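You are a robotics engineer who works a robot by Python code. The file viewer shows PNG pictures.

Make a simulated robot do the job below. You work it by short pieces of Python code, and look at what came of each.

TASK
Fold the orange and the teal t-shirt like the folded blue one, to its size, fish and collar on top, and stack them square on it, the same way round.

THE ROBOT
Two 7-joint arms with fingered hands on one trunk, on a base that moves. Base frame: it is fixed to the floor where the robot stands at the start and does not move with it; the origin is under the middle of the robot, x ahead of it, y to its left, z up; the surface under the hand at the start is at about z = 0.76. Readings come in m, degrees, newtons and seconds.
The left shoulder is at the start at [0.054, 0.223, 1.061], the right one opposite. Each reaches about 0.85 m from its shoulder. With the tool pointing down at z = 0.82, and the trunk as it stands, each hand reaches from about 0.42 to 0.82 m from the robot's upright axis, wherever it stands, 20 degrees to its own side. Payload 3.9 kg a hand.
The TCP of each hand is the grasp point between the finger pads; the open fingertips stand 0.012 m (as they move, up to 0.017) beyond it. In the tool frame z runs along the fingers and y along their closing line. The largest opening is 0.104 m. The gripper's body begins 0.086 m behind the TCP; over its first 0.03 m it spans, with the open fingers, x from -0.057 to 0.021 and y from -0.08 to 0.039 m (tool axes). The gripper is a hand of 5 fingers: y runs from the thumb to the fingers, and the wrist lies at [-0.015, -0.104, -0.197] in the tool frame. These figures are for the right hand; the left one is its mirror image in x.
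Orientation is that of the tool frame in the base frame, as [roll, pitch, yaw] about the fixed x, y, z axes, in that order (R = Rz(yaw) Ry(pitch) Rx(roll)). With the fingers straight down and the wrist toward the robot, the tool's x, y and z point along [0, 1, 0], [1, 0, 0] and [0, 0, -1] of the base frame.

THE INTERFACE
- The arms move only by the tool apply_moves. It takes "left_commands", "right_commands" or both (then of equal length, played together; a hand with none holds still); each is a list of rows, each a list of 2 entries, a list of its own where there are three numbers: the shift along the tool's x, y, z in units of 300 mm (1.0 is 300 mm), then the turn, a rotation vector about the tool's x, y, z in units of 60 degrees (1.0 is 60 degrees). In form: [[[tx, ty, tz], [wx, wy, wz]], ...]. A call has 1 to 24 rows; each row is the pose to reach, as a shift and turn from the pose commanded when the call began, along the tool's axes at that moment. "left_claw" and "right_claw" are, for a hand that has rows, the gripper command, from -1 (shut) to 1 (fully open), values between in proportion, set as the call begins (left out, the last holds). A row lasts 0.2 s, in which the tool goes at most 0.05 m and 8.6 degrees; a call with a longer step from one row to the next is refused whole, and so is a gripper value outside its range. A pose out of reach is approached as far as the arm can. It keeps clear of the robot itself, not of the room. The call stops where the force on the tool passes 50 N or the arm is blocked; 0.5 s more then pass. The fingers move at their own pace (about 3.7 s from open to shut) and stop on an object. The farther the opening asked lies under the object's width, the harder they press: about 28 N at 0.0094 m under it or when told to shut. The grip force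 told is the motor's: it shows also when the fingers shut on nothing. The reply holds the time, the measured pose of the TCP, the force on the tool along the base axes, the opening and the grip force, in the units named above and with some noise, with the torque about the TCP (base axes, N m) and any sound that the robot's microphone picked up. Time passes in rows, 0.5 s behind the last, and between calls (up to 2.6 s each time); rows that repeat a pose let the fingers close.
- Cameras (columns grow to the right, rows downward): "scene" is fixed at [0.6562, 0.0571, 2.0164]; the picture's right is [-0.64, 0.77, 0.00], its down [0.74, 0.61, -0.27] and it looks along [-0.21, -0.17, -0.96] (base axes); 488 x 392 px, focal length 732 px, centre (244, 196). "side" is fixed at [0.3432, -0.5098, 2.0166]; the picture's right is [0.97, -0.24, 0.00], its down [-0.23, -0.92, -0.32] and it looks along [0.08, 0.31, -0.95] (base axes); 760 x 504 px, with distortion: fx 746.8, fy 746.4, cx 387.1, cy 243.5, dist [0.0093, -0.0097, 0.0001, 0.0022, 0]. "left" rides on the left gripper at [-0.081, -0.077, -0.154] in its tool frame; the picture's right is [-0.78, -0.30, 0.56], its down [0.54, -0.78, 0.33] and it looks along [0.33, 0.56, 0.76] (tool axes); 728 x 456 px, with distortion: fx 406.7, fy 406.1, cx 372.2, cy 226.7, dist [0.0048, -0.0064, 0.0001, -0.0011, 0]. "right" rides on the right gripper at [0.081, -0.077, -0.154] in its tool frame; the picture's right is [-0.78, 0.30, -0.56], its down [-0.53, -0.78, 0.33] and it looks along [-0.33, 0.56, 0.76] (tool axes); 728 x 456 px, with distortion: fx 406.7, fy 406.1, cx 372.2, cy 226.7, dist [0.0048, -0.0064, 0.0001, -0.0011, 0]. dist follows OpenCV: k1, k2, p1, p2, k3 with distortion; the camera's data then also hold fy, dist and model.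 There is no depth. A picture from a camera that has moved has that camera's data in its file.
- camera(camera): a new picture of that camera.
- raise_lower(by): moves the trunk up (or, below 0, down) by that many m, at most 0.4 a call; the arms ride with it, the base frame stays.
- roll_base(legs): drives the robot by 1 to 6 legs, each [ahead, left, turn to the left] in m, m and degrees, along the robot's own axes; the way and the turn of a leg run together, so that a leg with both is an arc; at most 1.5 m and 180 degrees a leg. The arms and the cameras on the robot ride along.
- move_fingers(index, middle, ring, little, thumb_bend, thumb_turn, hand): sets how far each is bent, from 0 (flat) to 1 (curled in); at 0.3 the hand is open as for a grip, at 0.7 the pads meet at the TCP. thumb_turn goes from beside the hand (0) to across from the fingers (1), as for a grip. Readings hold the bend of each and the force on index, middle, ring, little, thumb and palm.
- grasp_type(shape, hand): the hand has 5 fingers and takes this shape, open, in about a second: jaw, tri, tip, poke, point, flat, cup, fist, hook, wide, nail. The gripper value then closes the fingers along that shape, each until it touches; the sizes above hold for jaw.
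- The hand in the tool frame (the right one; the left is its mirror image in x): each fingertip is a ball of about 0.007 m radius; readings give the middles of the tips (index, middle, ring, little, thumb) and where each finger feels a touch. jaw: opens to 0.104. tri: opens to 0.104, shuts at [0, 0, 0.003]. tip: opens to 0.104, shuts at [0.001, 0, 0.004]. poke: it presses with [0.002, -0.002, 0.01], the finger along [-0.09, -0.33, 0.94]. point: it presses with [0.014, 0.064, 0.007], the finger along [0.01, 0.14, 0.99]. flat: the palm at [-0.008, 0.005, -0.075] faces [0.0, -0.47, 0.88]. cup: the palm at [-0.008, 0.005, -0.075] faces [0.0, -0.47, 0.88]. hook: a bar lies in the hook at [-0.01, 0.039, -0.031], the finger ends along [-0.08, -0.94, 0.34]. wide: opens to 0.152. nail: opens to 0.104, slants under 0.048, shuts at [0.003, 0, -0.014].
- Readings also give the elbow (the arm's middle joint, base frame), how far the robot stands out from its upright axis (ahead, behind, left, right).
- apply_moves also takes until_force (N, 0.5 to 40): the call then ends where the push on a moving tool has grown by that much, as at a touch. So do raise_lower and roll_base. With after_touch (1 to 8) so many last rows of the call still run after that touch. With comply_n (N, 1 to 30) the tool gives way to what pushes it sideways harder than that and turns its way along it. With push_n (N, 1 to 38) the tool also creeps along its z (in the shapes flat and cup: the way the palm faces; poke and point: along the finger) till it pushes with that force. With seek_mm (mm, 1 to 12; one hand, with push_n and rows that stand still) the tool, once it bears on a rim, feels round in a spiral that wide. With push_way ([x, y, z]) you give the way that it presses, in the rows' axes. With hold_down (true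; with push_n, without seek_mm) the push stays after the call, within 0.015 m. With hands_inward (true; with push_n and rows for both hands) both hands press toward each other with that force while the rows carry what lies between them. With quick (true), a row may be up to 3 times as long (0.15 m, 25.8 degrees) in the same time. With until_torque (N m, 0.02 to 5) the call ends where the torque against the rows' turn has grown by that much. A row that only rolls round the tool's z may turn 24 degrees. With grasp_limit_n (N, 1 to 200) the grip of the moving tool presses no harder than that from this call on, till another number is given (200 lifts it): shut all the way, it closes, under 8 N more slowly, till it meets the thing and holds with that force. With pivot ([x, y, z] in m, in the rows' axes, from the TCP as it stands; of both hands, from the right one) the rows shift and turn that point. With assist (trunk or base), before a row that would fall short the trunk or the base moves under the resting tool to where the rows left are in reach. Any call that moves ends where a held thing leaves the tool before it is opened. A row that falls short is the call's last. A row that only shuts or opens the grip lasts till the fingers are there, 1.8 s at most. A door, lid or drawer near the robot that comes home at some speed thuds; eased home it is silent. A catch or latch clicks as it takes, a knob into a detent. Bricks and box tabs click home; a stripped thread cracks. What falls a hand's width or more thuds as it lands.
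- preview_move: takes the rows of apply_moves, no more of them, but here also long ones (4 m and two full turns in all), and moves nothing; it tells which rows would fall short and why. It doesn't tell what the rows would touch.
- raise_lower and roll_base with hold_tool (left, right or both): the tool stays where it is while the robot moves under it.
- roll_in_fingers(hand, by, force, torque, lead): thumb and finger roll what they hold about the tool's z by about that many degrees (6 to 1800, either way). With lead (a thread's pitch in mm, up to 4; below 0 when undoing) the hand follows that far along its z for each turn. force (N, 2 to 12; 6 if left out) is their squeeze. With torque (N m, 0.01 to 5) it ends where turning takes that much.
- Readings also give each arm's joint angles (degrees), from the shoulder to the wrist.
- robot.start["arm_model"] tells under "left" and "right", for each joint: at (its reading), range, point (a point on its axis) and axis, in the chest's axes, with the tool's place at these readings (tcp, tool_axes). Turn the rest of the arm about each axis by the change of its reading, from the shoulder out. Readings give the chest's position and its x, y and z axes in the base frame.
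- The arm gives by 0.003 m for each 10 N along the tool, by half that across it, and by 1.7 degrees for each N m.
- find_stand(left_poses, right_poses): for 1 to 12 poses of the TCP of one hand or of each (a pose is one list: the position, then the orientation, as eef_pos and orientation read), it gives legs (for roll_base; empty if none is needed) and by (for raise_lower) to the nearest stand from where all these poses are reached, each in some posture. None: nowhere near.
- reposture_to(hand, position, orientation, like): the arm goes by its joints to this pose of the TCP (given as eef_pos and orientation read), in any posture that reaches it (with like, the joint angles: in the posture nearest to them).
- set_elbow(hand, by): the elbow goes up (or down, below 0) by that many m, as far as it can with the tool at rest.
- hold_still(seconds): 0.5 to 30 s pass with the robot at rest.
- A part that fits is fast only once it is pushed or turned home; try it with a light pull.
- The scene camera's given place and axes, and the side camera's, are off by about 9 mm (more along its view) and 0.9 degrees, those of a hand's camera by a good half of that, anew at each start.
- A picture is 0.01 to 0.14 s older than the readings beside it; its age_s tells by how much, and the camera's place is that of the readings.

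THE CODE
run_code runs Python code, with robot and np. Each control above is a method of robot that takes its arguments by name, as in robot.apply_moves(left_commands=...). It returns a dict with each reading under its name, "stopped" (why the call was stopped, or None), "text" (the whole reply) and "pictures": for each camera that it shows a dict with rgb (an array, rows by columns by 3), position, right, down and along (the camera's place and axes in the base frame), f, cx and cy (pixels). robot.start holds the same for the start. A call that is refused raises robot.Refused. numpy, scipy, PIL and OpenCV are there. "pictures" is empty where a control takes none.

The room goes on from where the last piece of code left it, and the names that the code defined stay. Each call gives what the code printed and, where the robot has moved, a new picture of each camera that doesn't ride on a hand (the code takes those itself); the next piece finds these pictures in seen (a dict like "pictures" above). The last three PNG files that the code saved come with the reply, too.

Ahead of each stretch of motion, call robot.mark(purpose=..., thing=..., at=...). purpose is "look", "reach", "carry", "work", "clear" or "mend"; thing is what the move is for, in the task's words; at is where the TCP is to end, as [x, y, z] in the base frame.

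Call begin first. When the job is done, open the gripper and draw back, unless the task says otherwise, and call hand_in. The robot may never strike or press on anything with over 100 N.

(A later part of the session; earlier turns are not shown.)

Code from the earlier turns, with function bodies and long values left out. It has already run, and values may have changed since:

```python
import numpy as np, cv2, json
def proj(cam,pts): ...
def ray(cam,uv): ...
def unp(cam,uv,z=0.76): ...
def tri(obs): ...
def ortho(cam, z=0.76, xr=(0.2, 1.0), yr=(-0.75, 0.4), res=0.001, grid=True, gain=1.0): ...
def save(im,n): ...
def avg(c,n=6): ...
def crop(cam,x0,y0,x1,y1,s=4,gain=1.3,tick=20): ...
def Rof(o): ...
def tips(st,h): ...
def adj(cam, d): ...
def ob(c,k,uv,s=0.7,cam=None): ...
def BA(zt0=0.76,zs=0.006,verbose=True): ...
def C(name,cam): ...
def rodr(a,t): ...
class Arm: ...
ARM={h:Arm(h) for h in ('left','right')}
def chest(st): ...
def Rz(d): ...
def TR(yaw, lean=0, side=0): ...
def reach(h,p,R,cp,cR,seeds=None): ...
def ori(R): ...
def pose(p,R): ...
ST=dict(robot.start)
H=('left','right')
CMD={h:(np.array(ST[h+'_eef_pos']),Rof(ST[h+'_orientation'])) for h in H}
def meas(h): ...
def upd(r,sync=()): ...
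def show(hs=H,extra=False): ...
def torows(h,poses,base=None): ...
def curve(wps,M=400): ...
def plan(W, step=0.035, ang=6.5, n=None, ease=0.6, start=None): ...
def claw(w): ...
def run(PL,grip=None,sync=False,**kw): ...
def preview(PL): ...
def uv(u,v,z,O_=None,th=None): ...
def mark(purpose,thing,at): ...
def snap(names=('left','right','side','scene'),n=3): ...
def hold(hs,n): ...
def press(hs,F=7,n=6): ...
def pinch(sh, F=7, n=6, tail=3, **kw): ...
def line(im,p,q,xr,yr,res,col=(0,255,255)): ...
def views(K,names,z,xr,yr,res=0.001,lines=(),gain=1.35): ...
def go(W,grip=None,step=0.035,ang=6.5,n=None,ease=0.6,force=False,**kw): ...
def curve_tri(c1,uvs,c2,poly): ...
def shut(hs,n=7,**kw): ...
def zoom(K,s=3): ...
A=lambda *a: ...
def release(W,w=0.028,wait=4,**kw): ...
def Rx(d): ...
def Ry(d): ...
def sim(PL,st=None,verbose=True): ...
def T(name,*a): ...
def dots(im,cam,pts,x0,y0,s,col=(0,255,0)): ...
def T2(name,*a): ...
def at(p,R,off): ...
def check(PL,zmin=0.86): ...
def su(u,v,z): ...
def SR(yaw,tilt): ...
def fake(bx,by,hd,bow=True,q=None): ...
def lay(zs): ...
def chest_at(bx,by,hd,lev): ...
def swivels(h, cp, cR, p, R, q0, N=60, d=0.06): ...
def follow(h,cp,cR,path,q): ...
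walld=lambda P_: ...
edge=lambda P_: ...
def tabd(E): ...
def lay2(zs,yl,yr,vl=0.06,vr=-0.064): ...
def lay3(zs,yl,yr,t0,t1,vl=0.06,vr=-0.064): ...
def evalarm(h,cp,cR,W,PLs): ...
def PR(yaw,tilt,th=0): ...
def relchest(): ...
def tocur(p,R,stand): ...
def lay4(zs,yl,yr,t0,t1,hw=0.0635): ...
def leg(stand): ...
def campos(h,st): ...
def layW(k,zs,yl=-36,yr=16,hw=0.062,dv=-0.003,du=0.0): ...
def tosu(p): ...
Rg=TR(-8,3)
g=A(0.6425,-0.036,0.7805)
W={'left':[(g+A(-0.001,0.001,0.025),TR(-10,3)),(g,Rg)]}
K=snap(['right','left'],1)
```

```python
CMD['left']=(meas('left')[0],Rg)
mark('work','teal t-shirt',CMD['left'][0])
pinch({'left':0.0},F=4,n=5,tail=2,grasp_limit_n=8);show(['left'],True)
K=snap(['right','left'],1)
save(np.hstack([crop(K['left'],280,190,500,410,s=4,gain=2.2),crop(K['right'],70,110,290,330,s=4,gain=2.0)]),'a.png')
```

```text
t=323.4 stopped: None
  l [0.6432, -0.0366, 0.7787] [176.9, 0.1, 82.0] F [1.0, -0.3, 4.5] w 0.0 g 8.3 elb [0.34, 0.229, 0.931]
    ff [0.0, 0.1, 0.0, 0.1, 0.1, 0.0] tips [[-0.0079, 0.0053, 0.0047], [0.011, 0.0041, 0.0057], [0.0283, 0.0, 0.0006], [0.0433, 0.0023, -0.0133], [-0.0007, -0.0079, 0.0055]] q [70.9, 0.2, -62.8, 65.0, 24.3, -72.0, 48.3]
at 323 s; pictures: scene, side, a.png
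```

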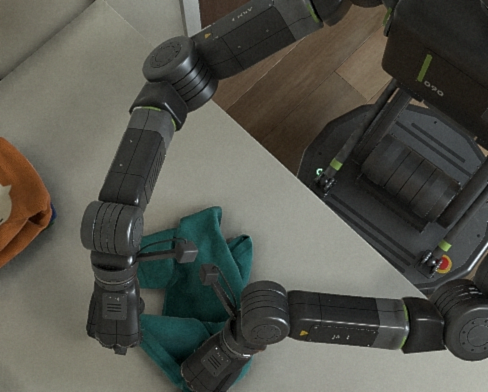

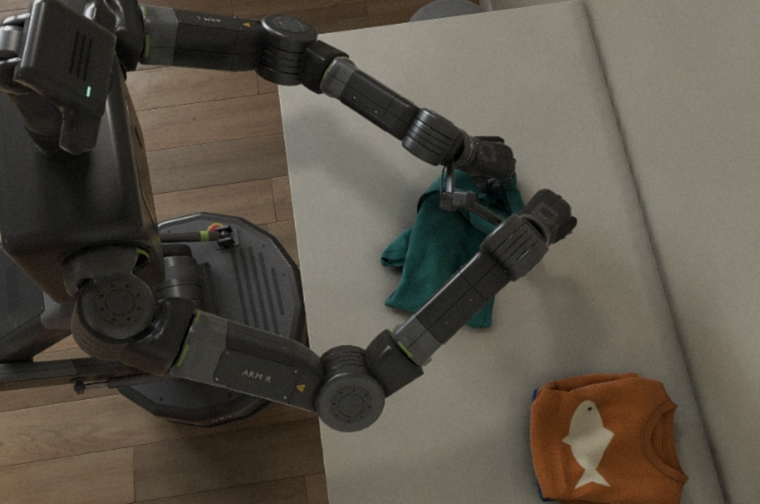

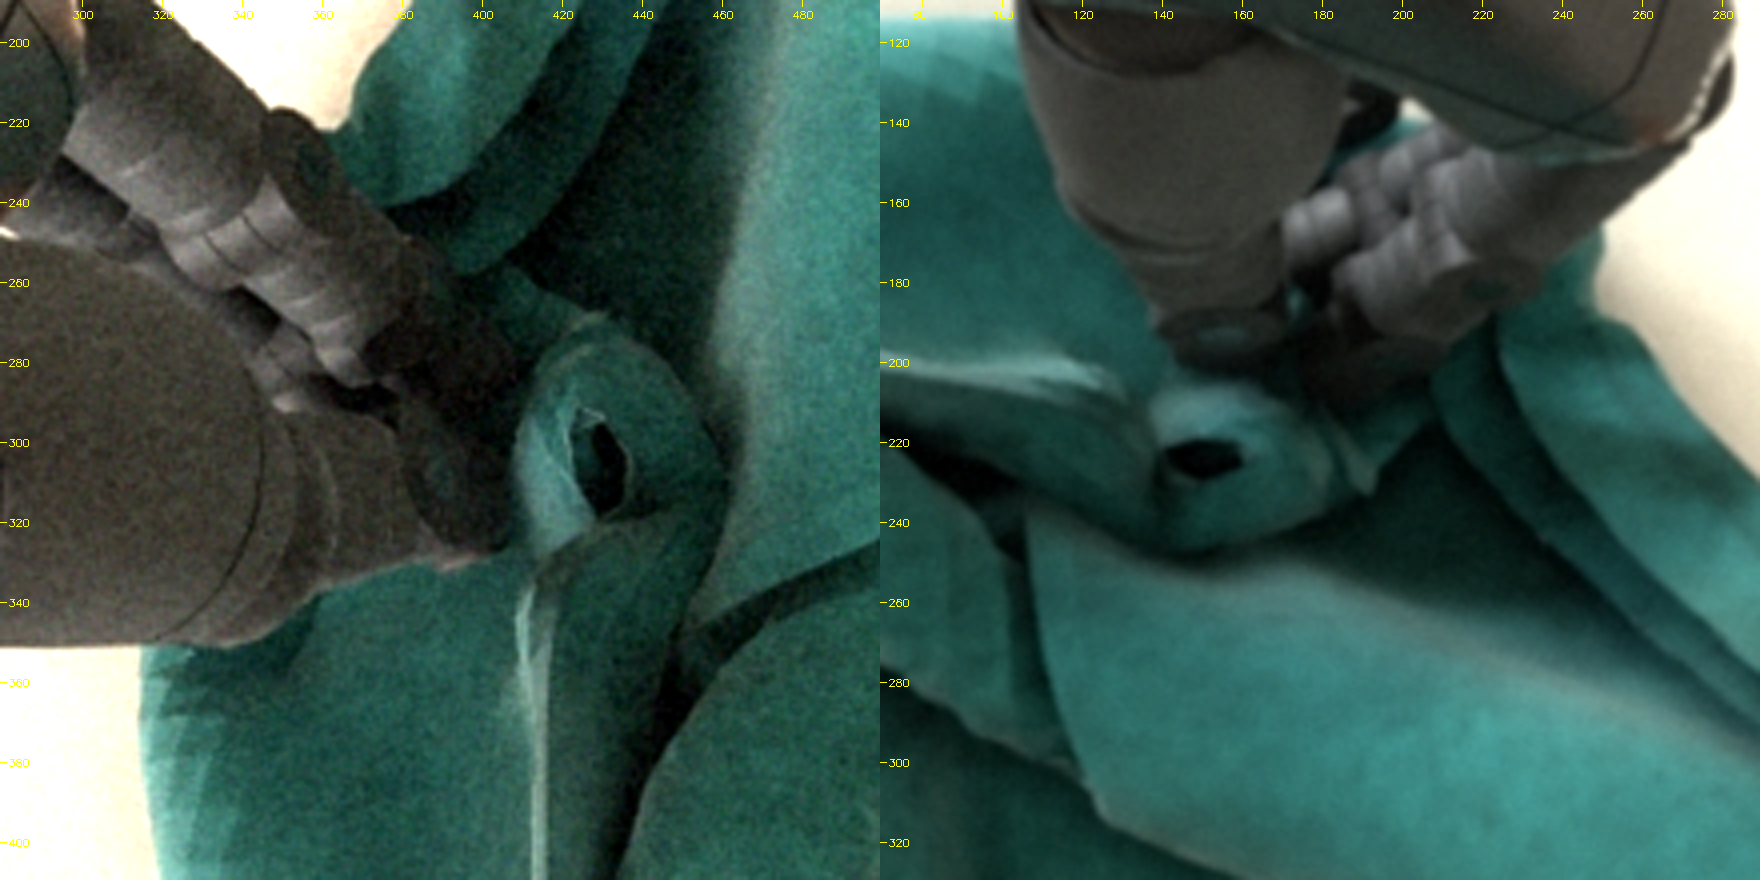

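```python
pr=CMD['right'][0]
W={'left':[(A(0.643,-0.03,0.81),TR(-12,3)),(A(0.648,0.02,0.86),TR(-35,4)),(A(0.65,0.09,0.90),TR(-58,6))],
   'right':[(pr+A(0,0,0.002),TR(36,4)),(A(0.662,-0.15,0.875),TR(26,4)),(A(0.65,-0.155,0.90),TR(10,6))]}
PL=plan(W,step=0.022,ang=6);check(PL)
mark('work','teal t-shirt',W['left'][-1][0])
go(W,step=0.022,ang=6);show(H,True)
K=snap(['right','left'],1)
save(np.clip(np.hstack([K['left']['rgb'],K['right']['rgb']])*1.4,0,255).astype(np.uint8),'c.png')
```

```text
left elbow min z 0.934 min y 0.230 end [0.346 0.34  0.984] wrist end [0.617 0.172 1.045] minz 0.936 q [ 79.  19. -49.  65.  75. -72. -25.] err 0.0002
right elbow min z 0.954 min y -0.361 end [ 0.315 -0.361  0.956] wrist end [ 0.567 -0.185  1.045] minz 1.009 q [ 71.  32. -45.  89.  42. -79.  29.] err 0.0002
t=327.2 stopped: None
  l [0.6495, 0.0902, 0.8991] [173.7, 0.1, 32.1] F [-0.3, 0.2, -0.2] w 0.0 g 8.1 elb [0.343, 0.342, 0.983]
    ff [0.1, 0.0, 0.0, 0.0, 0.0, 0.0] tips [[-0.0079, 0.0053, 0.0047], [0.011, 0.0041, 0.0057], [0.0283, 0.0, 0.0006], [0.0433, 0.0023, -0.0133], [-0.0002, -0.0063, 0.004]] q [78.9, 19.7, -48.2, 66.0, 75.3, -72.4, -25.0]
  r [0.6495, -0.155, 0.8991] [174.3, -0.1, 100.0] F [-0.1, 0.1, -0.1] w 0.0 g 7.7 elb [0.313, -0.363, 0.959]
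    ff [0.0, 0.0, 0.0, 0.0, 0.0, 0.0] tips [[0.0076, 0.0041, 0.0051], [-0.0107, 0.0043, 0.0033], [-0.0279, -0.0003, 0.0007], [-0.0421, 0.0026, -0.0128], [-0.0008, -0.0079, 0.0041]] q [71.6, 32.1, -45.6, 88.8, 42.7, -79.5, 29.2]
at 327 s; pictures: scene, side, c.png
```

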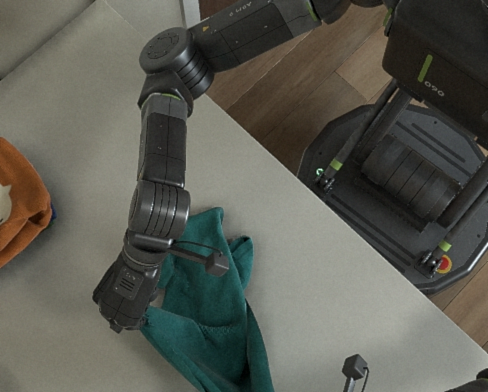

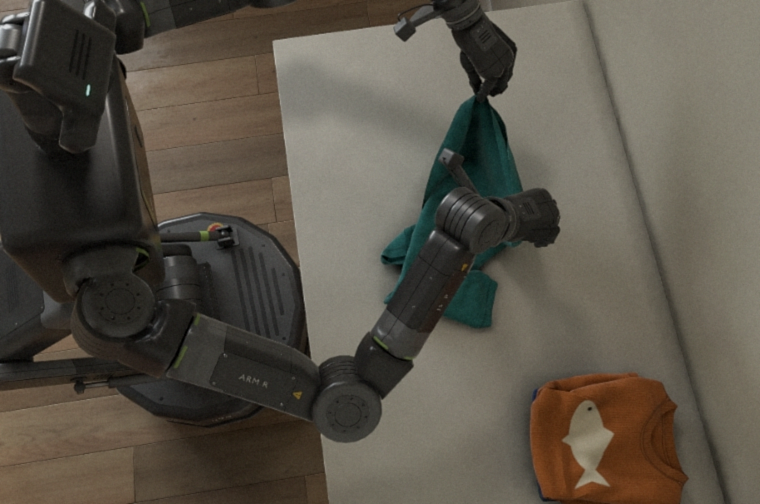

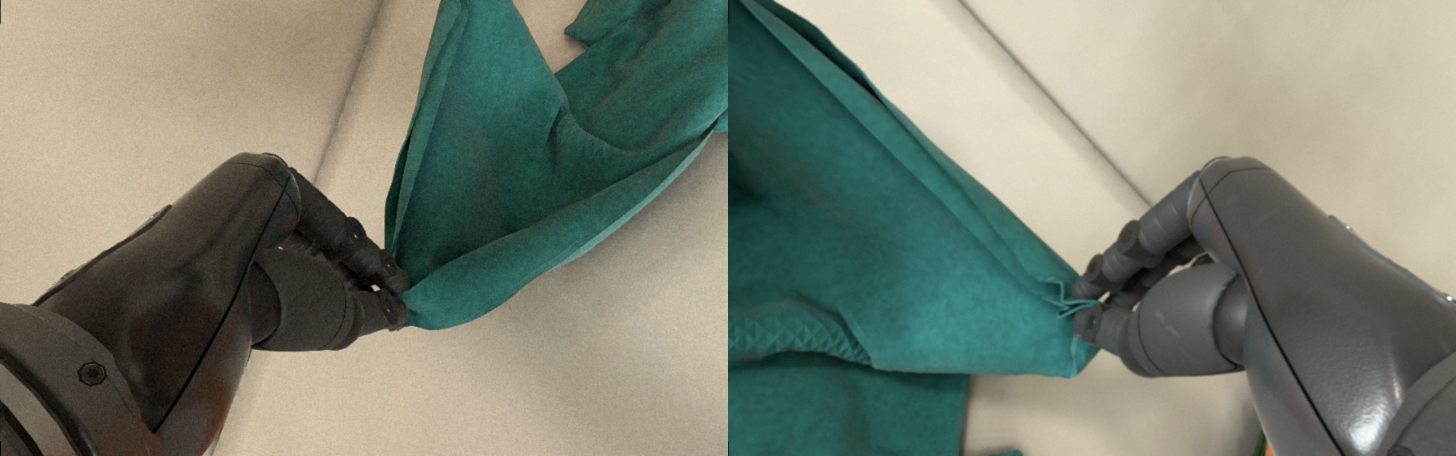

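```python
def both(k,hw=0.126,yc=0.0,yl=-55,yr=10):
    return {'left':[(A(x,yc+dy+hw,z),PR(yl,t)) for x,dy,z,t in k],'right':[(A(x,yc+dy-hw,z),PR(yr,t)) for x,dy,z,t in k]}
ku=[(0.60,-0.03,1.0,18),(0.53,-0.02,1.14,35),(0.45,0.0,1.27,48)]
kd=[(0.39,0,1.24,45),(0.40,0,1.17,40),(0.48,0,1.08,35),(0.59,0,0.96,30),(0.70,0,0.85,25),(0.745,0,0.79,22)]
PL=plan(both(ku+kd),step=0.035);o=check(PL)
for i in range(0,len(PL['left']),3):
    print(np.round(PL['right'][i][0],2),'L',np.round(o['left'][0][i],2),np.round(o['left'][2][i]),'R',np.round(o['right'][0][i],2),np.round(o['right'][2][i]),'wall %.2f'%walld(o['right'][0][i:i+1])[0])
print(preview(PL)['text'][:500])
```

```text
left elbow min z 0.942 min y 0.316 end [0.339 0.316 0.946] wrist end [0.661 0.193 0.921] minz 0.921 q [ 73.  15. -51.  47.  70. -45. -48.] err 0.0001
right elbow min z 0.948 min y -0.432 end [ 0.327 -0.329  0.948] wrist end [ 0.625 -0.153  0.907] minz 0.907 q [ 72.  26. -69.  67.  25. -42.  45.] err 0.0117
[ 0.64 -0.16  0.91] L [0.34 0.35 0.98] [ 79.  21. -49.  69.  74. -72. -23.] R [ 0.31 -0.37  0.96] [ 72.  33. -45.  91.  42. -80.  30.] wall 0.30
[ 0.62 -0.16  0.95] L [0.34 0.37 0.99] [ 80.  25. -49.  83.  69. -73. -14.] R [ 0.31 -0.38  0.97] [ 72.  36. -44. 101.  40. -83.  34.] wall 0.28
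[ 0.59 -0.16  1.01] L [0.33 0.39 1.01] [ 83.  29. -48.  95.  64. -76.  -6.] R [ 0.3  -0.39  0.98] [ 75.  39. -41. 110.  40. -87.  37.] wall 0.27
[ 0.56 -0.15  1.08] L [0.33 0.4  1.04] [ 88.  31. -45. 105.  63. -80.  -1.] R [ 0.31 -0.4   1.01] [ 80.  40. -39. 119.  39. -92.  40.] wall 0.26
[ 0.52 -0.14  1.16] L [0.33 0.41 1.07] [ 95.  33. -41. 112.  64. -84.   2.] R [ 0.32 -0.39  1.05] [ 89.  38. -36. 125.  40. -99.  42.] wall 0.27
[ 0.48 -0.13  1.25] L [0.32 0.41 1.13] [106.  33. -37. 112.  68. -90.   2.] R [ 0.33 -0.37  1.11] [ 102.   33.  -34.  124.   42. -108.   42.] wall 0.30
[ 0.39 -0.13  1.25] L [0.31 0.43 1.15] [110.  35. -33. 125.  74. -98.  13.] R [ 0.29 -0.4   1.17] [ 117.   40.  -42.  135.   58. -112.   59.] wall 0.26
[ 0.41 -0.13  1.15] L [0.3  0.45 1.08] [ 95.  40. -35. 133.  70. -93.  15.] R [ 0.3  -0.41  1.11] [ 104.   43.  -45.  141.   53. -109.   63.] wall 0.25
[ 0.48 -0.13  1.08] L [0.29 0.45 1.02] [ 82.  41. -40. 127.  61. -82.   6.] R [ 0.29 -0.43  1.05] [ 89.  47. -52. 138.  38. -95.  59.] wall 0.23
[ 0.55 -0.13  1.  ] L [0.29 0.44 0.98] [ 74.  40. -44. 116.  55. -71.  -2.] R [ 0.28 -0.43  1.01] [ 80.  47. -58. 128.  28. -82.  57.] wall 0.23
[ 0.61 -0.13  0.94] L [0.29 0.42 0.95] [ 70.  36. -48. 102.  54. -62. -11.] R [ 0.29 -0.41  0.98] [ 75.  44. -62. 114.  23. -70.  55.] wall 0.25
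[ 0.67 -0.13  0.89] L [0.31 0.4  0.94] [ 70.  30. -50.  85.  57. -54. -21.] R [ 0.3  -0.39  0.97] [ 73.  39. -65.  98.  21. -59.  52.] wall 0.27
[ 0.71 -0.13  0.84] L [0.32 0.36 0.94] [ 71.  23. -51.  68.  62. -49. -32.] R [ 0.31 -0.36  0.96] [ 72.  33. -67.  83.  22. -51.  49.] wall 0.30
[ 0.74 -0.13  0.8 ] L [0.34 0.33 0.94] [ 72.  17. -51.  52.  68. -45. -44.] R [ 0.32 -0.34  0.95] [ 72.  28. -68.  71.  24. -44.  46.] wall 0.33
every row is in reach
left fingertips at the last pose, as now bent (base frame): [[0.743, 0.118, 0.783], [0.757, 0.129, 0.788], [0.766, 0.142, 0.797], [0.773, 0.149, 0.815], [0.743, 0.132, 0.783]]
right fingertips at the last pose, as now bent (base frame): [[0.749, -0.119, 0.786], [0.751, -0.136, 0.788], [0.749, -0.154, 0.791], [0.749, -0.167, 0.804], [0.739, -0.129, 0.783]]
at 327 s; pictures: scene, side
```

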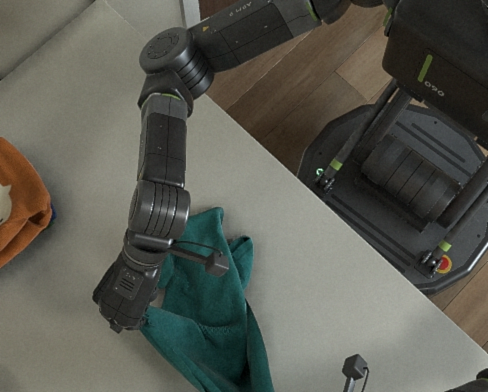

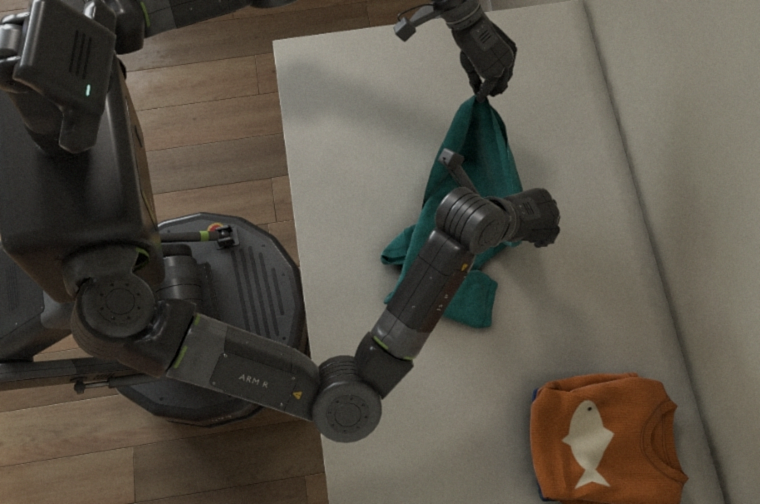

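```python
W=both([(0.60,-0.03,1.0,18),(0.54,-0.02,1.14,36),(0.47,0.0,1.27,52)],hw=0.126,yl=-52,yr=16)
mark('work','teal t-shirt',W['right'][-1][0])
go(W,step=0.04);show(H,True)
K=snap(['right','left','scene','side'],1)
save(np.clip(np.hstack([K['left']['rgb'],K['right']['rgb']])*1.4,0,255).astype(np.uint8),'c.png')
save(np.hstack([crop(K['scene'],170,130,488,392,s=3,gain=1.9),crop(K['side'],260,0,560,262,s=3,gain=1.9)]),'a.png')
```

```text
t=331.1 stopped: None
  l [0.4687, 0.1271, 1.2683] [141.5, -38.2, 51.9] F [-0.1, -0.3, -0.3] w 0.0 g 8.2 elb [0.314, 0.421, 1.126]
    ff [0.1, 0.1, 0.1, 0.0, 0.1, 0.1] tips [[-0.008, 0.006, 0.0047], [0.011, 0.0041, 0.0057], [0.0283, 0.0, 0.0006], [0.0433, 0.0023, -0.0133], [-0.0002, -0.0063, 0.004]] q [105.9, 34.5, -35.8, 117.1, 61.9, -87.4, 4.1]
  r [0.4695, -0.1267, 1.2697] [129.2, 12.6, 99.8] F [-0.1, -0.1, -0.3] w 0.0 g 7.6 elb [0.326, -0.377, 1.109]
    ff [0.0, 0.0, 0.0, 0.1, 0.1, 0.0] tips [[0.0076, 0.0041, 0.0051], [-0.0107, 0.0043, 0.0033], [-0.0279, -0.0003, 0.0007], [-0.0421, 0.0026, -0.0128], [-0.0008, -0.0079, 0.0041]] q [102.3, 34.6, -33.5, 126.5, 39.9, -101.6, 36.3]
at 332 s; pictures: scene, side, c.png, a.png
```

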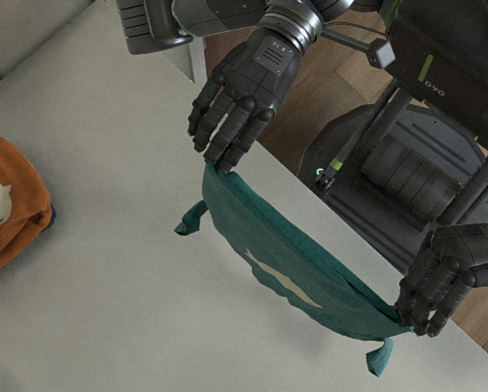

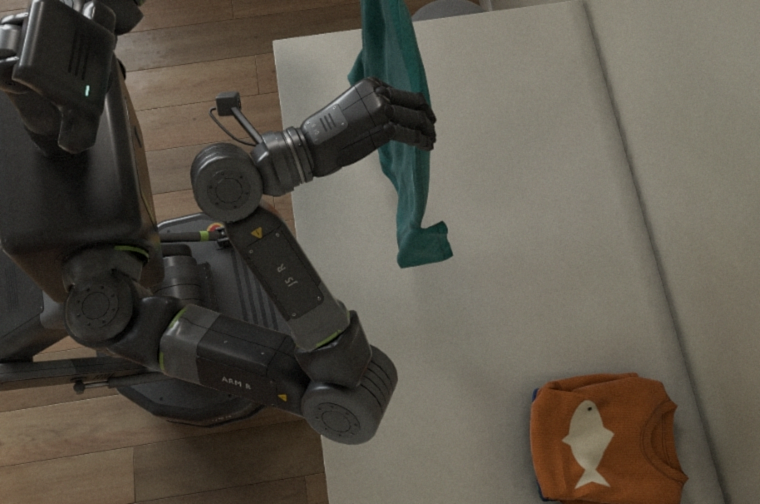

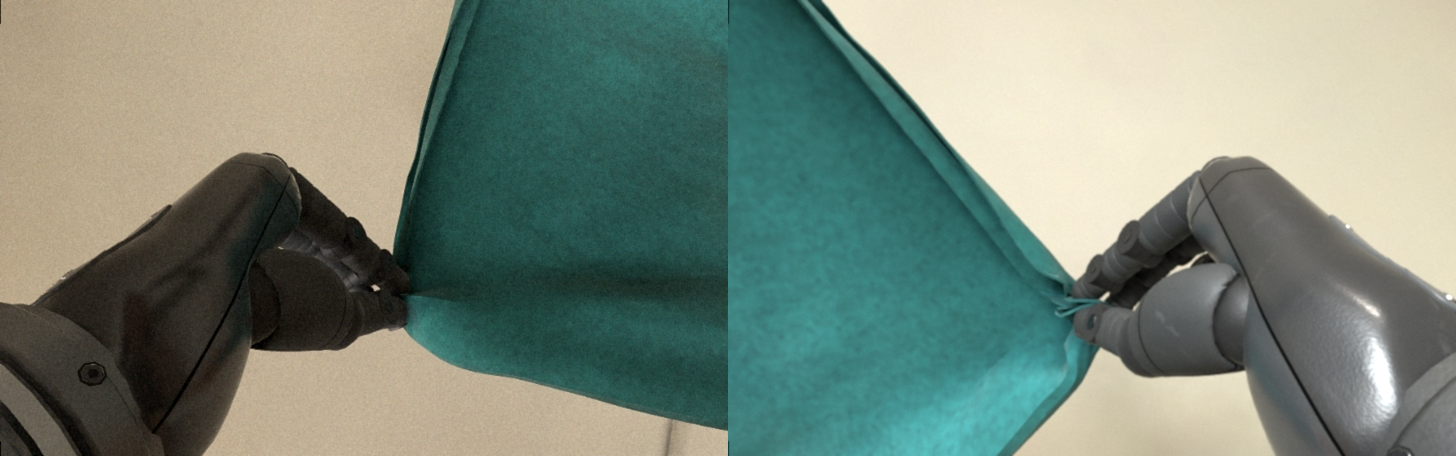

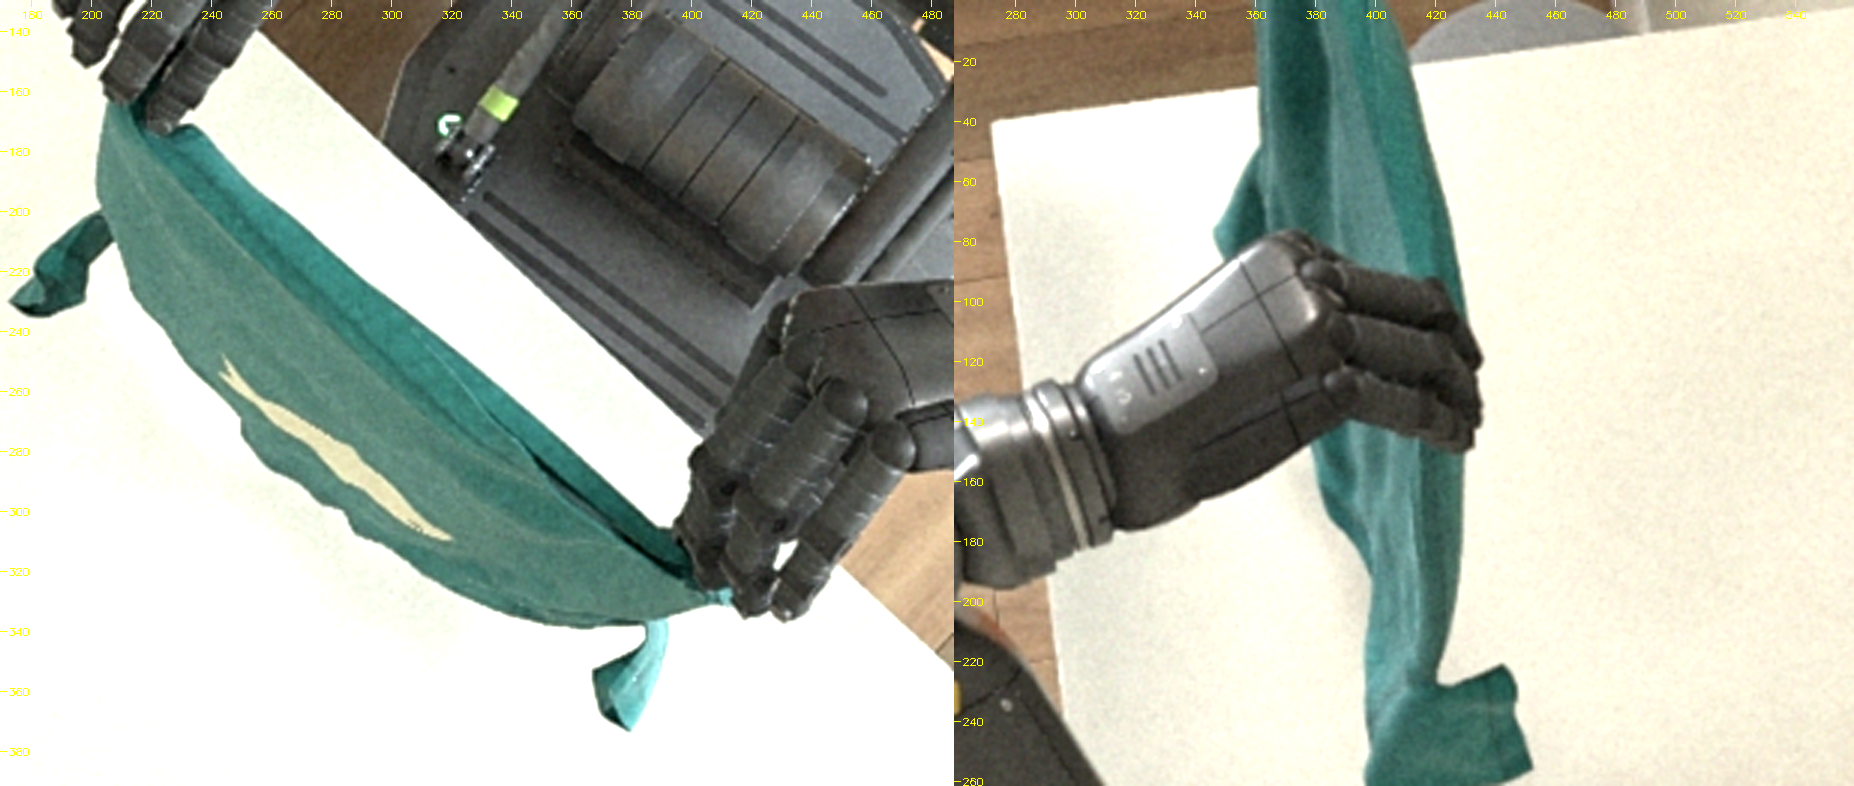

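```python
def segd(p1,q1,p2,q2):
    s=np.linspace(0,1,12)[:,None];a=p1+(q1-p1)*s;b=p2+(q2-p2)*s
    return np.linalg.norm(a[:,None]-b[None],axis=2).min()
def caps(h,cp,cR,q):
    pp,RR,ps,ax=ARM[h].fk(q);g=lambda v:cp+cR@v;Rw=cR@RR;t=g(pp)
    cam=t+Rw@A(-0.081 if h=='left' else 0.081,-0.077,-0.154);kn=t+Rw@A(0.018 if h=='left' else -0.018,0.0,-0.06)
    return [(g(ps[1]),g(ps[3]),0.05),(g(ps[3]),g(ps[5]),0.048),(g(ps[5]),kn,0.045),(kn,t,0.03),(cam,cam,0.022)]
def armgap(cp,cR,ql,qr):
    return min(segd(a,b,c,d)-r-s for a,b,r in caps('left',cp,cR,ql) for c,d,s in caps('right',cp,cR,qr))
qT={'left':np.radians([111,24,-84,88,82,-70,35]),'right':np.radians([111,24,-84,88,82,-70,35])}
def evalW(W,stand,lev):
    cp,cR=chest_at(*stand,lev);Qs={};er={};Ez={}
    PL=plan({h:W[h][1:] for h in W},start={h:W[h][0] for h in W},n=6)
    for h in H:
        mid=((W[h][0][0]+A(0.55,0.2 if h=='left' else -0.2,0.9))/2,W[h][0][1])
        q=ARM[h].ik(cR.T@(mid[0]-cp),cR.T@mid[1],qT[h],it=60)[0]
        q=ARM[h].ik(cR.T@(W[h][0][0]-cp),cR.T@W[h][0][1],q,it=80)[0]
        E,Wr,e,Q=follow(h,cp,cR,[W[h][0]]+PL[h],q);Qs[h]=np.radians(Q);er[h]=e;Ez[h]=E[:,2].min()
    gap=min(armgap(cp,cR,a,b) for a,b in zip(Qs['left'],Qs['right']))
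    return 'errL %.3f errR %.3f gap %.3f ez %.2f %.2f q4 %d..%d %d..%d'%(er['left'],er['right'],gap,Ez['left'],Ez['right'],*[f(np.degrees(Qs[h][:,3])) for h in H for f in(np.min,np.max)])
xh=0.745
def optR(opt):
    if opt==1: return {'right':[(A(xh-0.322,-0.24,0.775),TR(105)),(A(xh-0.322,-0.09,0.92),TR(100,-5)),(A(xh-0.322,0.065,0.79),TR(85,-15))],'left':[(A(xh-0.017,-0.143,0.775),TR(-75)),(A(xh-0.017,-0.088,0.835),TR(-80,15)),(A(xh-0.017,-0.03,0.79),TR(-85,30))]}
    return {'left':[(A(xh-0.322,-0.24,0.775),TR(-62)),(A(xh-0.322,-0.09,0.92),TR(-80,15)),(A(xh-0.322,0.065,0.79),TR(-100,30))],'right':[(A(xh-0.017,-0.143,0.775),TR(85)),(A(xh-0.017,-0.088,0.835),TR(85,-5)),(A(xh-0.017,-0.03,0.79),TR(85,-15))]}
for opt in(1,2):
  for lev in(-0.1,0.0):
    for st in[(0.04,0,0),(0.075,0,0),(0.07,-0.06,0),(0.075,0,-10),(0.075,0,10),(0.07,-0.08,10)]:
        print(opt,lev,st,evalW(optR(opt),st,lev))
```

```text
1 -0.1 (0.04, 0, 0) errL 0.000 errR 0.000 gap 0.103 ez 0.86 0.93 q4 14..50 113..122
1 -0.1 (0.075, 0, 0) errL 0.000 errR 0.000 gap 0.127 ez 0.85 0.93 q4 44..65 119..129
1 -0.1 (0.07, -0.06, 0) errL 0.000 errR 0.000 gap 0.096 ez 0.85 0.92 q4 54..66 108..131
1 -0.1 (0.075, 0, -10) errL 0.000 errR 0.000 gap 0.124 ez 0.85 0.91 q4 64..78 110..122
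1 -0.1 (0.075, 0, 10) errL 0.020 errR 0.000 gap 0.113 ez 0.89 0.95 q4 25..46 127..134
1 -0.1 (0.07, -0.08, 10) errL 0.000 errR 0.000 gap 0.070 ez 0.87 0.94 q4 33..48 114..138
1 0.0 (0.04, 0, 0) errL 0.073 errR 0.000 gap 0.054 ez 0.99 1.01 q4 5..22 104..116
1 0.0 (0.075, 0, 0) errL 0.014 errR 0.000 gap 0.092 ez 0.96 1.02 q4 5..37 111..123
1 0.0 (0.07, -0.06, 0) errL 0.000 errR 0.000 gap 0.063 ez 0.95 1.01 q4 10..41 101..123
1 0.0 (0.075, 0, -10) errL 0.000 errR 0.000 gap 0.120 ez 0.93 1.00 q4 38..58 103..115
1 0.0 (0.075, 0, 10) errL 0.053 errR 0.000 gap 0.031 ez 0.98 1.02 q4 5..25 119..131
1 0.0 (0.07, -0.08, 10) errL 0.088 errR 0.000 gap 0.018 ez 0.99 1.03 q4 5..13 106..130
2 -0.1 (0.04, 0, 0) errL 0.000 errR 0.000 gap 0.002 ez 0.84 0.93 q4 99..127 33..48
2 -0.1 (0.075, 0, 0) errL 0.000 errR 0.000 gap 0.005 ez 0.84 0.92 q4 103..134 53..63
2 -0.1 (0.07, -0.06, 0) errL 0.000 errR 0.000 gap 0.048 ez 0.87 0.92 q4 114..134 41..61
2 -0.1 (0.075, 0, -10) errL 0.004 errR 0.000 gap 0.011 ez 0.91 0.93 q4 112..141 25..45
2 -0.1 (0.075, 0, 10) errL 0.006 errR 0.000 gap -0.012 ez 0.82 0.92 q4 96..125 69..75
2 -0.1 (0.07, -0.08, 10) errL 0.000 errR 0.000 gap 0.040 ez 0.83 0.92 q4 110..126 58..74
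2 0.0 (0.04, 0, 0) errL 0.000 errR 0.084 gap 0.009 ez 0.94 1.02 q4 89..119 5..12
2 0.0 (0.075, 0, 0) errL 0.000 errR 0.000 gap 0.044 ez 0.95 1.00 q4 94..126 19..39
2 0.0 (0.07, -0.06, 0) errL 0.000 errR 0.014 gap 0.067 ez 0.97 1.00 q4 105..129 5..32
2 0.0 (0.075, 0, -10) errL 0.000 errR 0.062 gap 0.006 ez 0.99 1.02 q4 102..134 5..17
2 0.0 (0.075, 0, 10) errL 0.000 errR 0.000 gap 0.051 ez 0.92 1.00 q4 87..118 49..58
2 0.0 (0.07, -0.08, 10) errL 0.000 errR 0.000 gap 0.091 ez 0.94 1.00 q4 101..122 33..54
at 332 s; pictures: none, as the robot has not moved
```

```python
mark('work','teal t-shirt',(0.355,-0.126,1.27))
Rk={h:CMD[h][1] for h in H}
upd(robot.roll_base(legs=[leg((-0.12,0.012,0.3))]),sync=H);print(ST['robot x, y, heading']);show(H)
W=both([(0.315,0.008,1.235,55),(0.32,0.008,1.16,48),(0.42,0.008,1.03,32),(0.54,0.008,0.90,12)],hw=0.1275,yl=-55,yr=16)
W['right']=[(p,PR(y_,t)) for (p,R),y_,t in zip(W['right'],(20,20,10,-5),(55,48,32,12))]
PL=plan(W,step=0.03);o=check(PL);t=preview(PL)['text'];print(t[:300])
if 'every row is in reach' in t:
    mark('work','teal t-shirt',W['right'][-1][0])
    go(W,step=0.03);show(H,True)
    K=snap(['right','left','scene','side'],1)
    save(np.clip(np.hstack([K['left']['rgb'],K['right']['rgb']])*1.4,0,255).astype(np.uint8),'c.png')
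    save(views(K,['scene','side'],0.765,(0.2,0.8),(-0.36,0.36),0.001,gain=1.6),'b.png')
```

```text
[-0.1129, 0.015, 0.3]
t=333.5 stopped: None
  l [0.3558, 0.12, 1.2679] [141.5, -38.2, 51.7] F [0.0, -0.6, -0.1] w 0.0 g 8.3 elb [0.201, 0.415, 1.126]
  r [0.3552, -0.1337, 1.2691] [129.3, 12.6, 99.6] F [0.0, -0.2, -0.3] w 0.0 g 8.1 elb [0.21, -0.384, 1.108]
left elbow min z 0.973 min y 0.378 end [0.212 0.378 0.974] wrist end [0.48  0.203 1.044] minz 1.044 q [ 76.  27. -49.  76.  69. -69. -23.] err 0.0000
right elbow min z 0.938 min y -0.395 end [ 0.21  -0.325  0.938] wrist end [ 0.437 -0.128  1.035] minz 1.035 q [ 70.  24. -47.  91.  23. -86.  48.] err 0.0117
every row is in reach
left fingertips at the last pose, as now bent (base frame): [[0.538, 0.126, 0.895], [0.552, 0.138, 0.897], [0.562, 0.151, 0.905], [0.573, 0.158, 0.921], [0.537, 0.141, 0.895]]
right fingertips at the last pose, as now bent (base frame): [[0.546, -0.113, 0.897], [0.544, -0.131, 
t=338.6 stopped: None
  l [0.5398, 0.1353, 0.9008] [173.1, -9.8, 35.5] F [-0.1, -0.2, -0.4] w 0.0 g 8.7 elb [0.211, 0.378, 0.973]
    ff [0.0, 0.0, 0.0, 0.0, 0.1, 0.0] tips [[-0.0083, 0.0047, 0.0051], [0.011, 0.0041, 0.0057], [0.0283, 0.0, 0.0006], [0.0433, 0.0023, -0.0133], [-0.0002, -0.0063, 0.004]] q [76.2, 27.7, -48.1, 77.0, 68.4, -69.3, -22.8]
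  r [0.5402, -0.1193, 0.9001] [168.1, -1.1, 84.9] F [-0.4, 0.1, -0.1] w 0.0 g 7.5 elb [0.212, -0.336, 0.951]
    ff [0.0, 0.0, 0.1, 0.0, 0.1, 0.0] tips [[0.0076, 0.0041, 0.0051], [-0.0107, 0.0043, 0.0033], [-0.0279, -0.0003, 0.0007], [-0.0421, 0.0026, -0.0128], [-0.0008, -0.0079, 0.0041]] q [72.3, 25.9, -51.4, 92.2, 25.8, -84.8, 51.2]
at 339 s; pictures: scene, side, c.png, b.png
```

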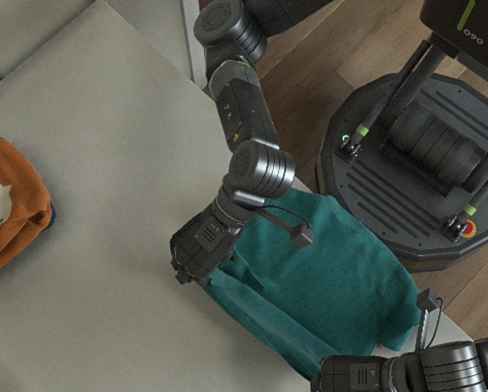

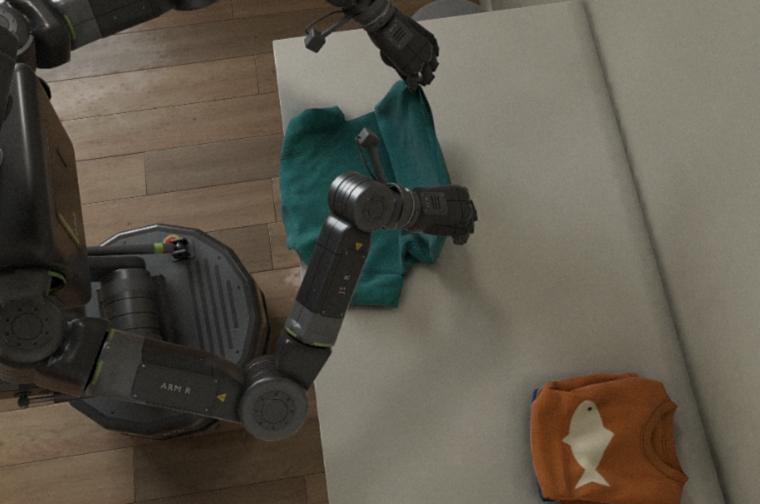

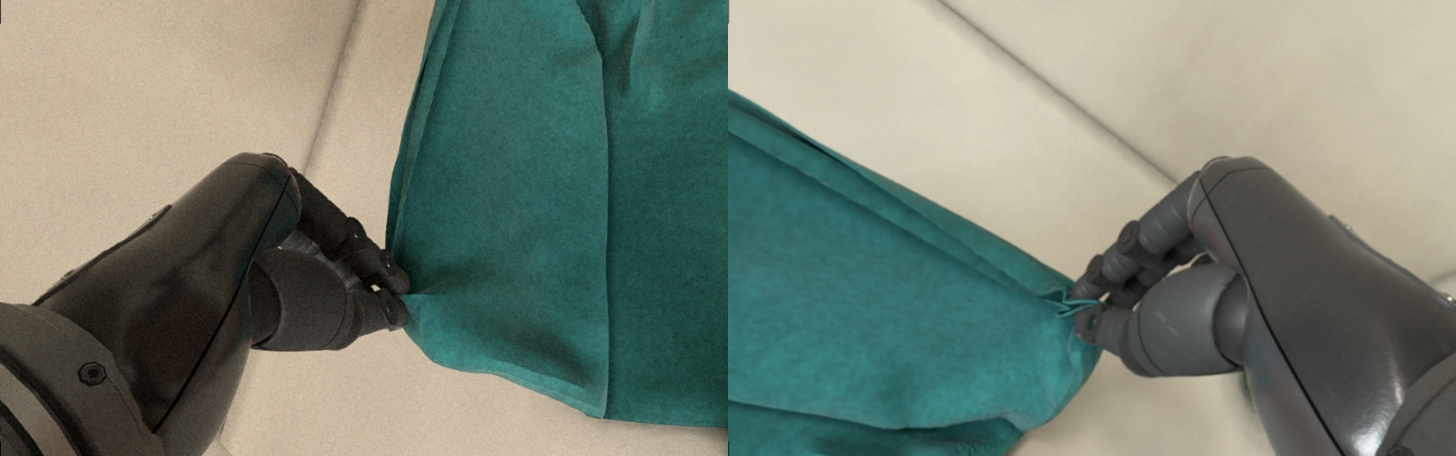

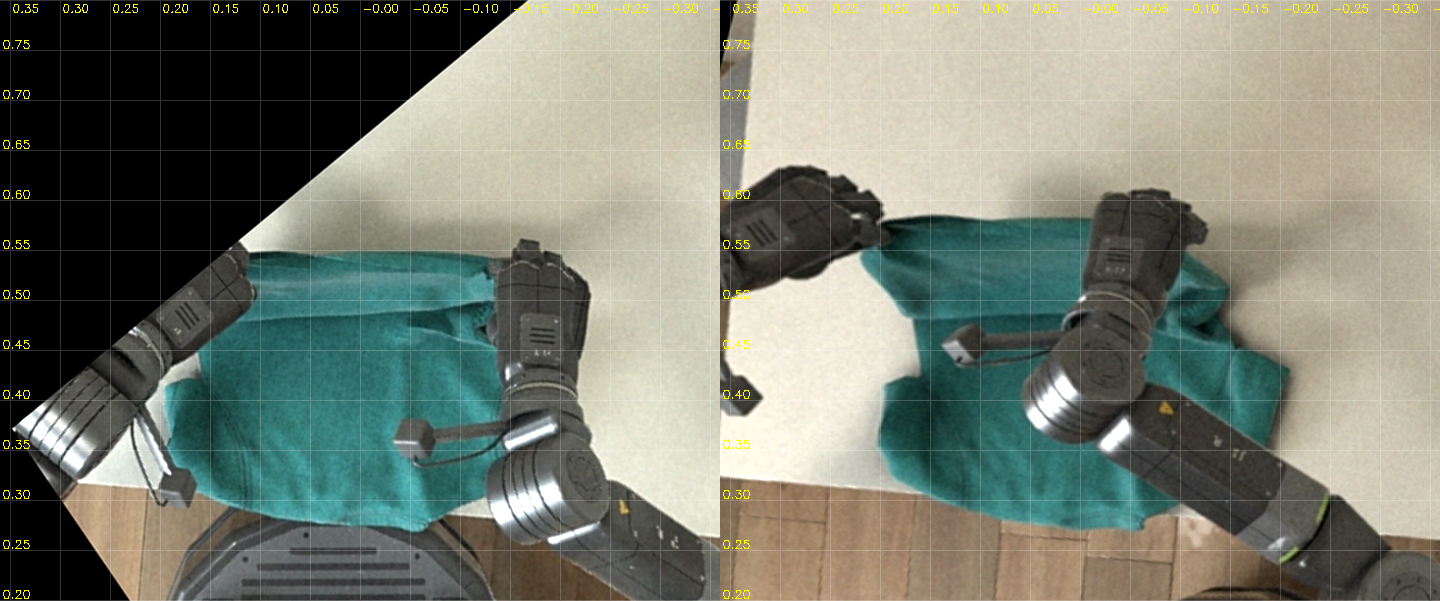

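```python
mark('work','teal t-shirt',(0.72,-0.12,0.90))
upd(robot.roll_base(legs=[leg((0.066,0.010,0.0))]),sync=H);print(ST['robot x, y, heading']);show(H)
mark('work','teal t-shirt',(0.72,-0.12,0.80))
upd(robot.raise_lower(by=-0.105),sync=H);show(H,True);print(ST['chest position'],ST['trunk travel left (down, up)'])
K=snap(['right','left','scene','side'],2)
save(np.clip(np.hstack([K['left']['rgb'],K['right']['rgb']])*1.4,0,255).astype(np.uint8),'c.png')
save(views(K,['scene','side'],0.765,(0.24,0.84),(-0.36,0.36),0.001,gain=1.6),'b.png')
```

```text
[0.0637, 0.0114, 0.2]
t=341.1 stopped: None
  l [0.7221, 0.1288, 0.9006] [173.1, -9.9, 35.3] F [-0.3, 0.0, 0.3] w 0.0 g 7.7 elb [0.394, 0.373, 0.973]
  r [0.7217, -0.1256, 0.9005] [168.0, -1.1, 84.8] F [-0.4, 0.1, 0.0] w 0.0 g 8.4 elb [0.394, -0.341, 0.951]
t=343.6 stopped: the arm was blocked (right forearm on something outside, ahead, 0.76 m up); the commanded pose is now the measured one
  l [0.7234, 0.1282, 0.8182] [173.4, -9.3, 35.3] F [-0.3, -0.2, 0.1] w 0.0 g 8.2 elb [0.41, 0.371, 0.866]
    ff [0.0, 0.1, 0.0, 0.0, 0.0, 0.0] tips [[-0.0083, 0.0047, 0.0051], [0.011, 0.0041, 0.0057], [0.0283, 0.0, 0.0006], [0.0433, 0.0023, -0.0133], [-0.0002, -0.0063, 0.004]] q [75.1, 27.0, -39.8, 85.0, 62.4, -75.3, -20.6]
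  r [0.7248, -0.1268, 0.8215] [168.5, -1.2, 84.8] F [-0.7, 0.2, -0.1] w 0.0 g 7.6 elb [0.409, -0.326, 0.836]
    ff [0.0, 0.1, 0.0, 0.0, 0.0, 0.0] tips [[0.0076, 0.0041, 0.0051], [-0.0107, 0.0043, 0.0033], [-0.0279, -0.0003, 0.0007], [-0.0421, 0.0026, -0.0128], [-0.0008, -0.0079, 0.0041]] q [69.8, 22.5, -40.8, 98.7, 19.2, -91.4, 45.4]
[0.1086, 0.0094, 1.0054] [-0.128, 0.263]
at 344 s; pictures: scene, side, c.png, b.png
```

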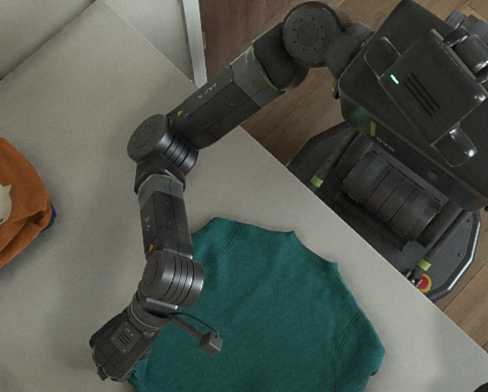

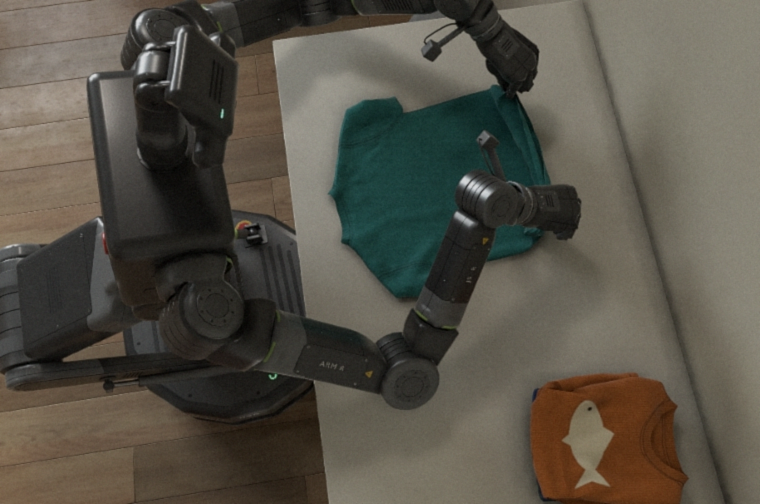

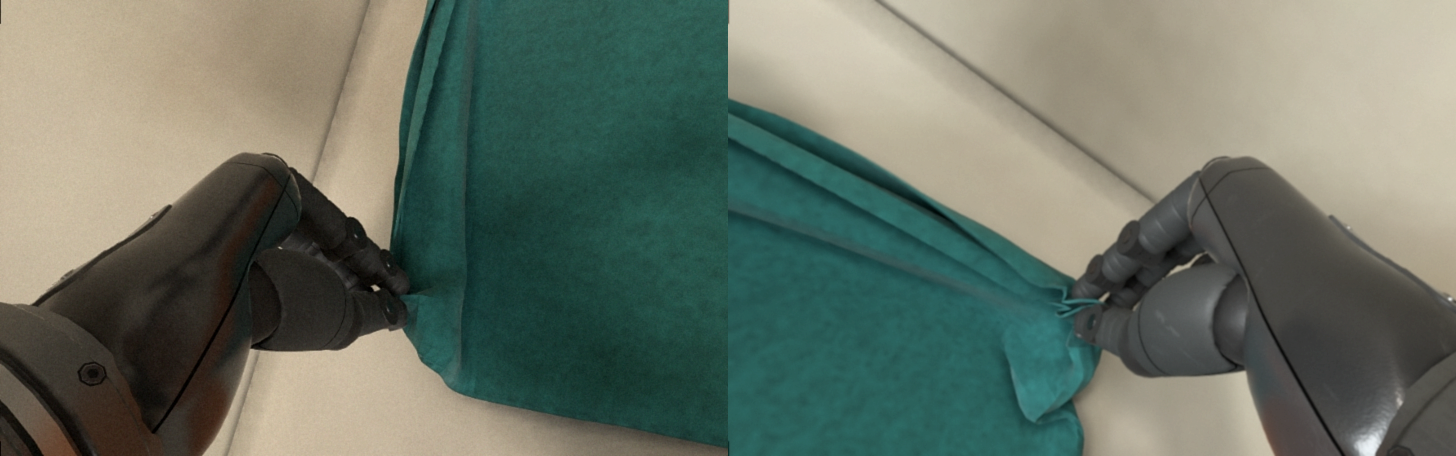

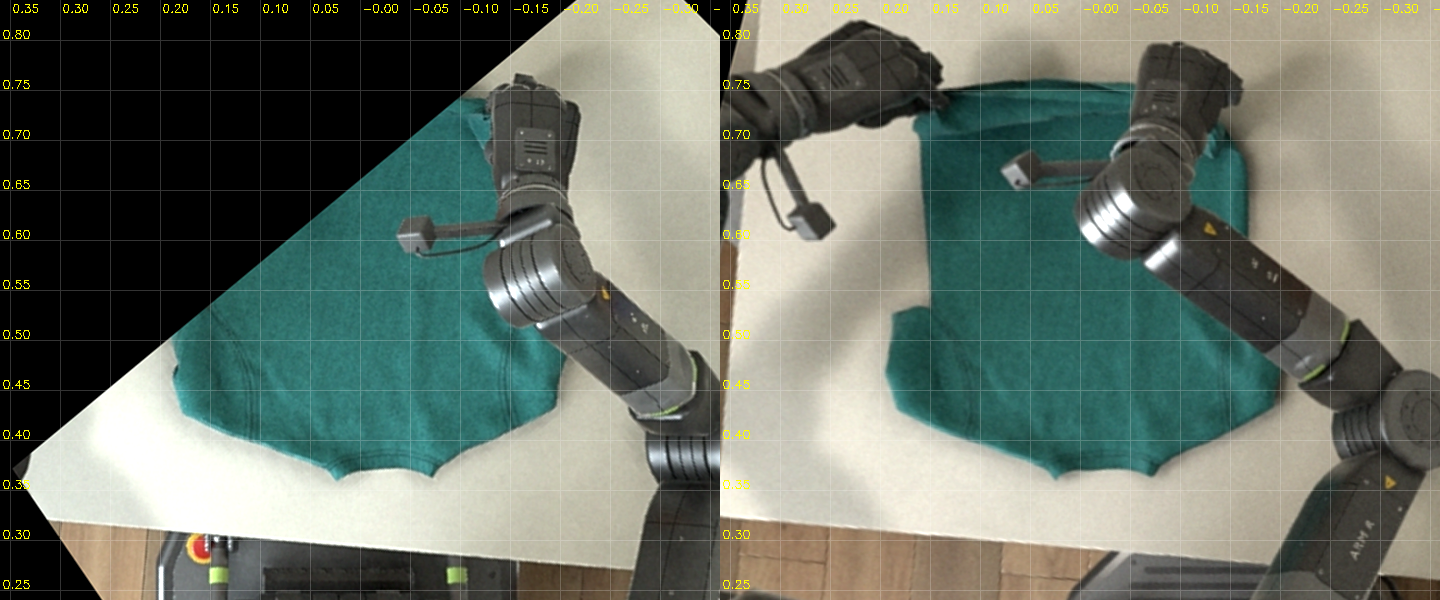

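```python
print(ST['text'][:400])
mark('mend','teal t-shirt',meas('right')[0])
upd(robot.set_elbow(hand='right',by=0.14));show(H)
upd(robot.set_elbow(hand='left',by=0.11));show(H,True)
for h in H: CMD[h]=meas(h)
```

```text
time_s: 343.6
left_eef_pos: [0.7234, 0.1282, 0.8182]
left_orientation: [173.4, -9.3, 35.3]
left_ft_force: [-0.3, -0.2, 0.1]
left_wrist_torque: [-0.04, -0.03, 0.01]
left_gripper_width: 0.0
left_finger_force: 8.2
left_shape: jaw
left_bend: [0.67, 0.7, 0.72, 0.72, 0.7, 1.0]
left_finger forces: [0.0, 0.1, 0.0, 0.0, 0.0, 0.0]
left_fingertips: [[-0.0083, 0.0047, 0.0051], [0.011, 0.0041, 0.0057], [0.0283
t=346.0 stopped: None
  l [0.723, 0.1281, 0.8177] [173.4, -9.3, 35.3] F [-0.3, -0.2, 0.1] w 0.0 g 8.3 elb [0.409, 0.371, 0.866]
  r [0.7246, -0.1269, 0.8218] [168.6, -1.3, 84.8] F [-0.3, 0.2, 0.2] w 0.0 g 8.1 elb [0.42, -0.39, 0.975]
t=347.6 stopped: None
  l [0.7232, 0.1281, 0.8175] [173.5, -9.3, 35.3] F [-0.3, 0.0, 0.2] w 0.0 g 7.6 elb [0.409, 0.424, 0.98]
    ff [0.0, 0.0, 0.1, 0.0, 0.1, 0.0] tips [[-0.0083, 0.0047, 0.0051], [0.011, 0.0041, 0.0057], [0.0283, 0.0, 0.0006], [0.0433, 0.0023, -0.0133], [-0.0002, -0.0063, 0.004]] q [100.0, 38.8, -82.2, 85.1, 85.7, -50.5, -12.7]
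  r [0.725, -0.1267, 0.8213] [168.7, -1.2, 84.7] F [-0.2, 0.2, 0.1] w 0.0 g 7.7 elb [0.421, -0.39, 0.974]
    ff [0.0, 0.0, 0.1, 0.0, 0.0, 0.0] tips [[0.0076, 0.0041, 0.0051], [-0.0107, 0.0043, 0.0033], [-0.0279, -0.0003, 0.0007], [-0.0421, 0.0026, -0.0128], [-0.0008, -0.0079, 0.0041]] q [99.0, 36.2, -83.0, 98.6, 41.3, -75.7, 72.2]
at 348 s; pictures: scene, side
```

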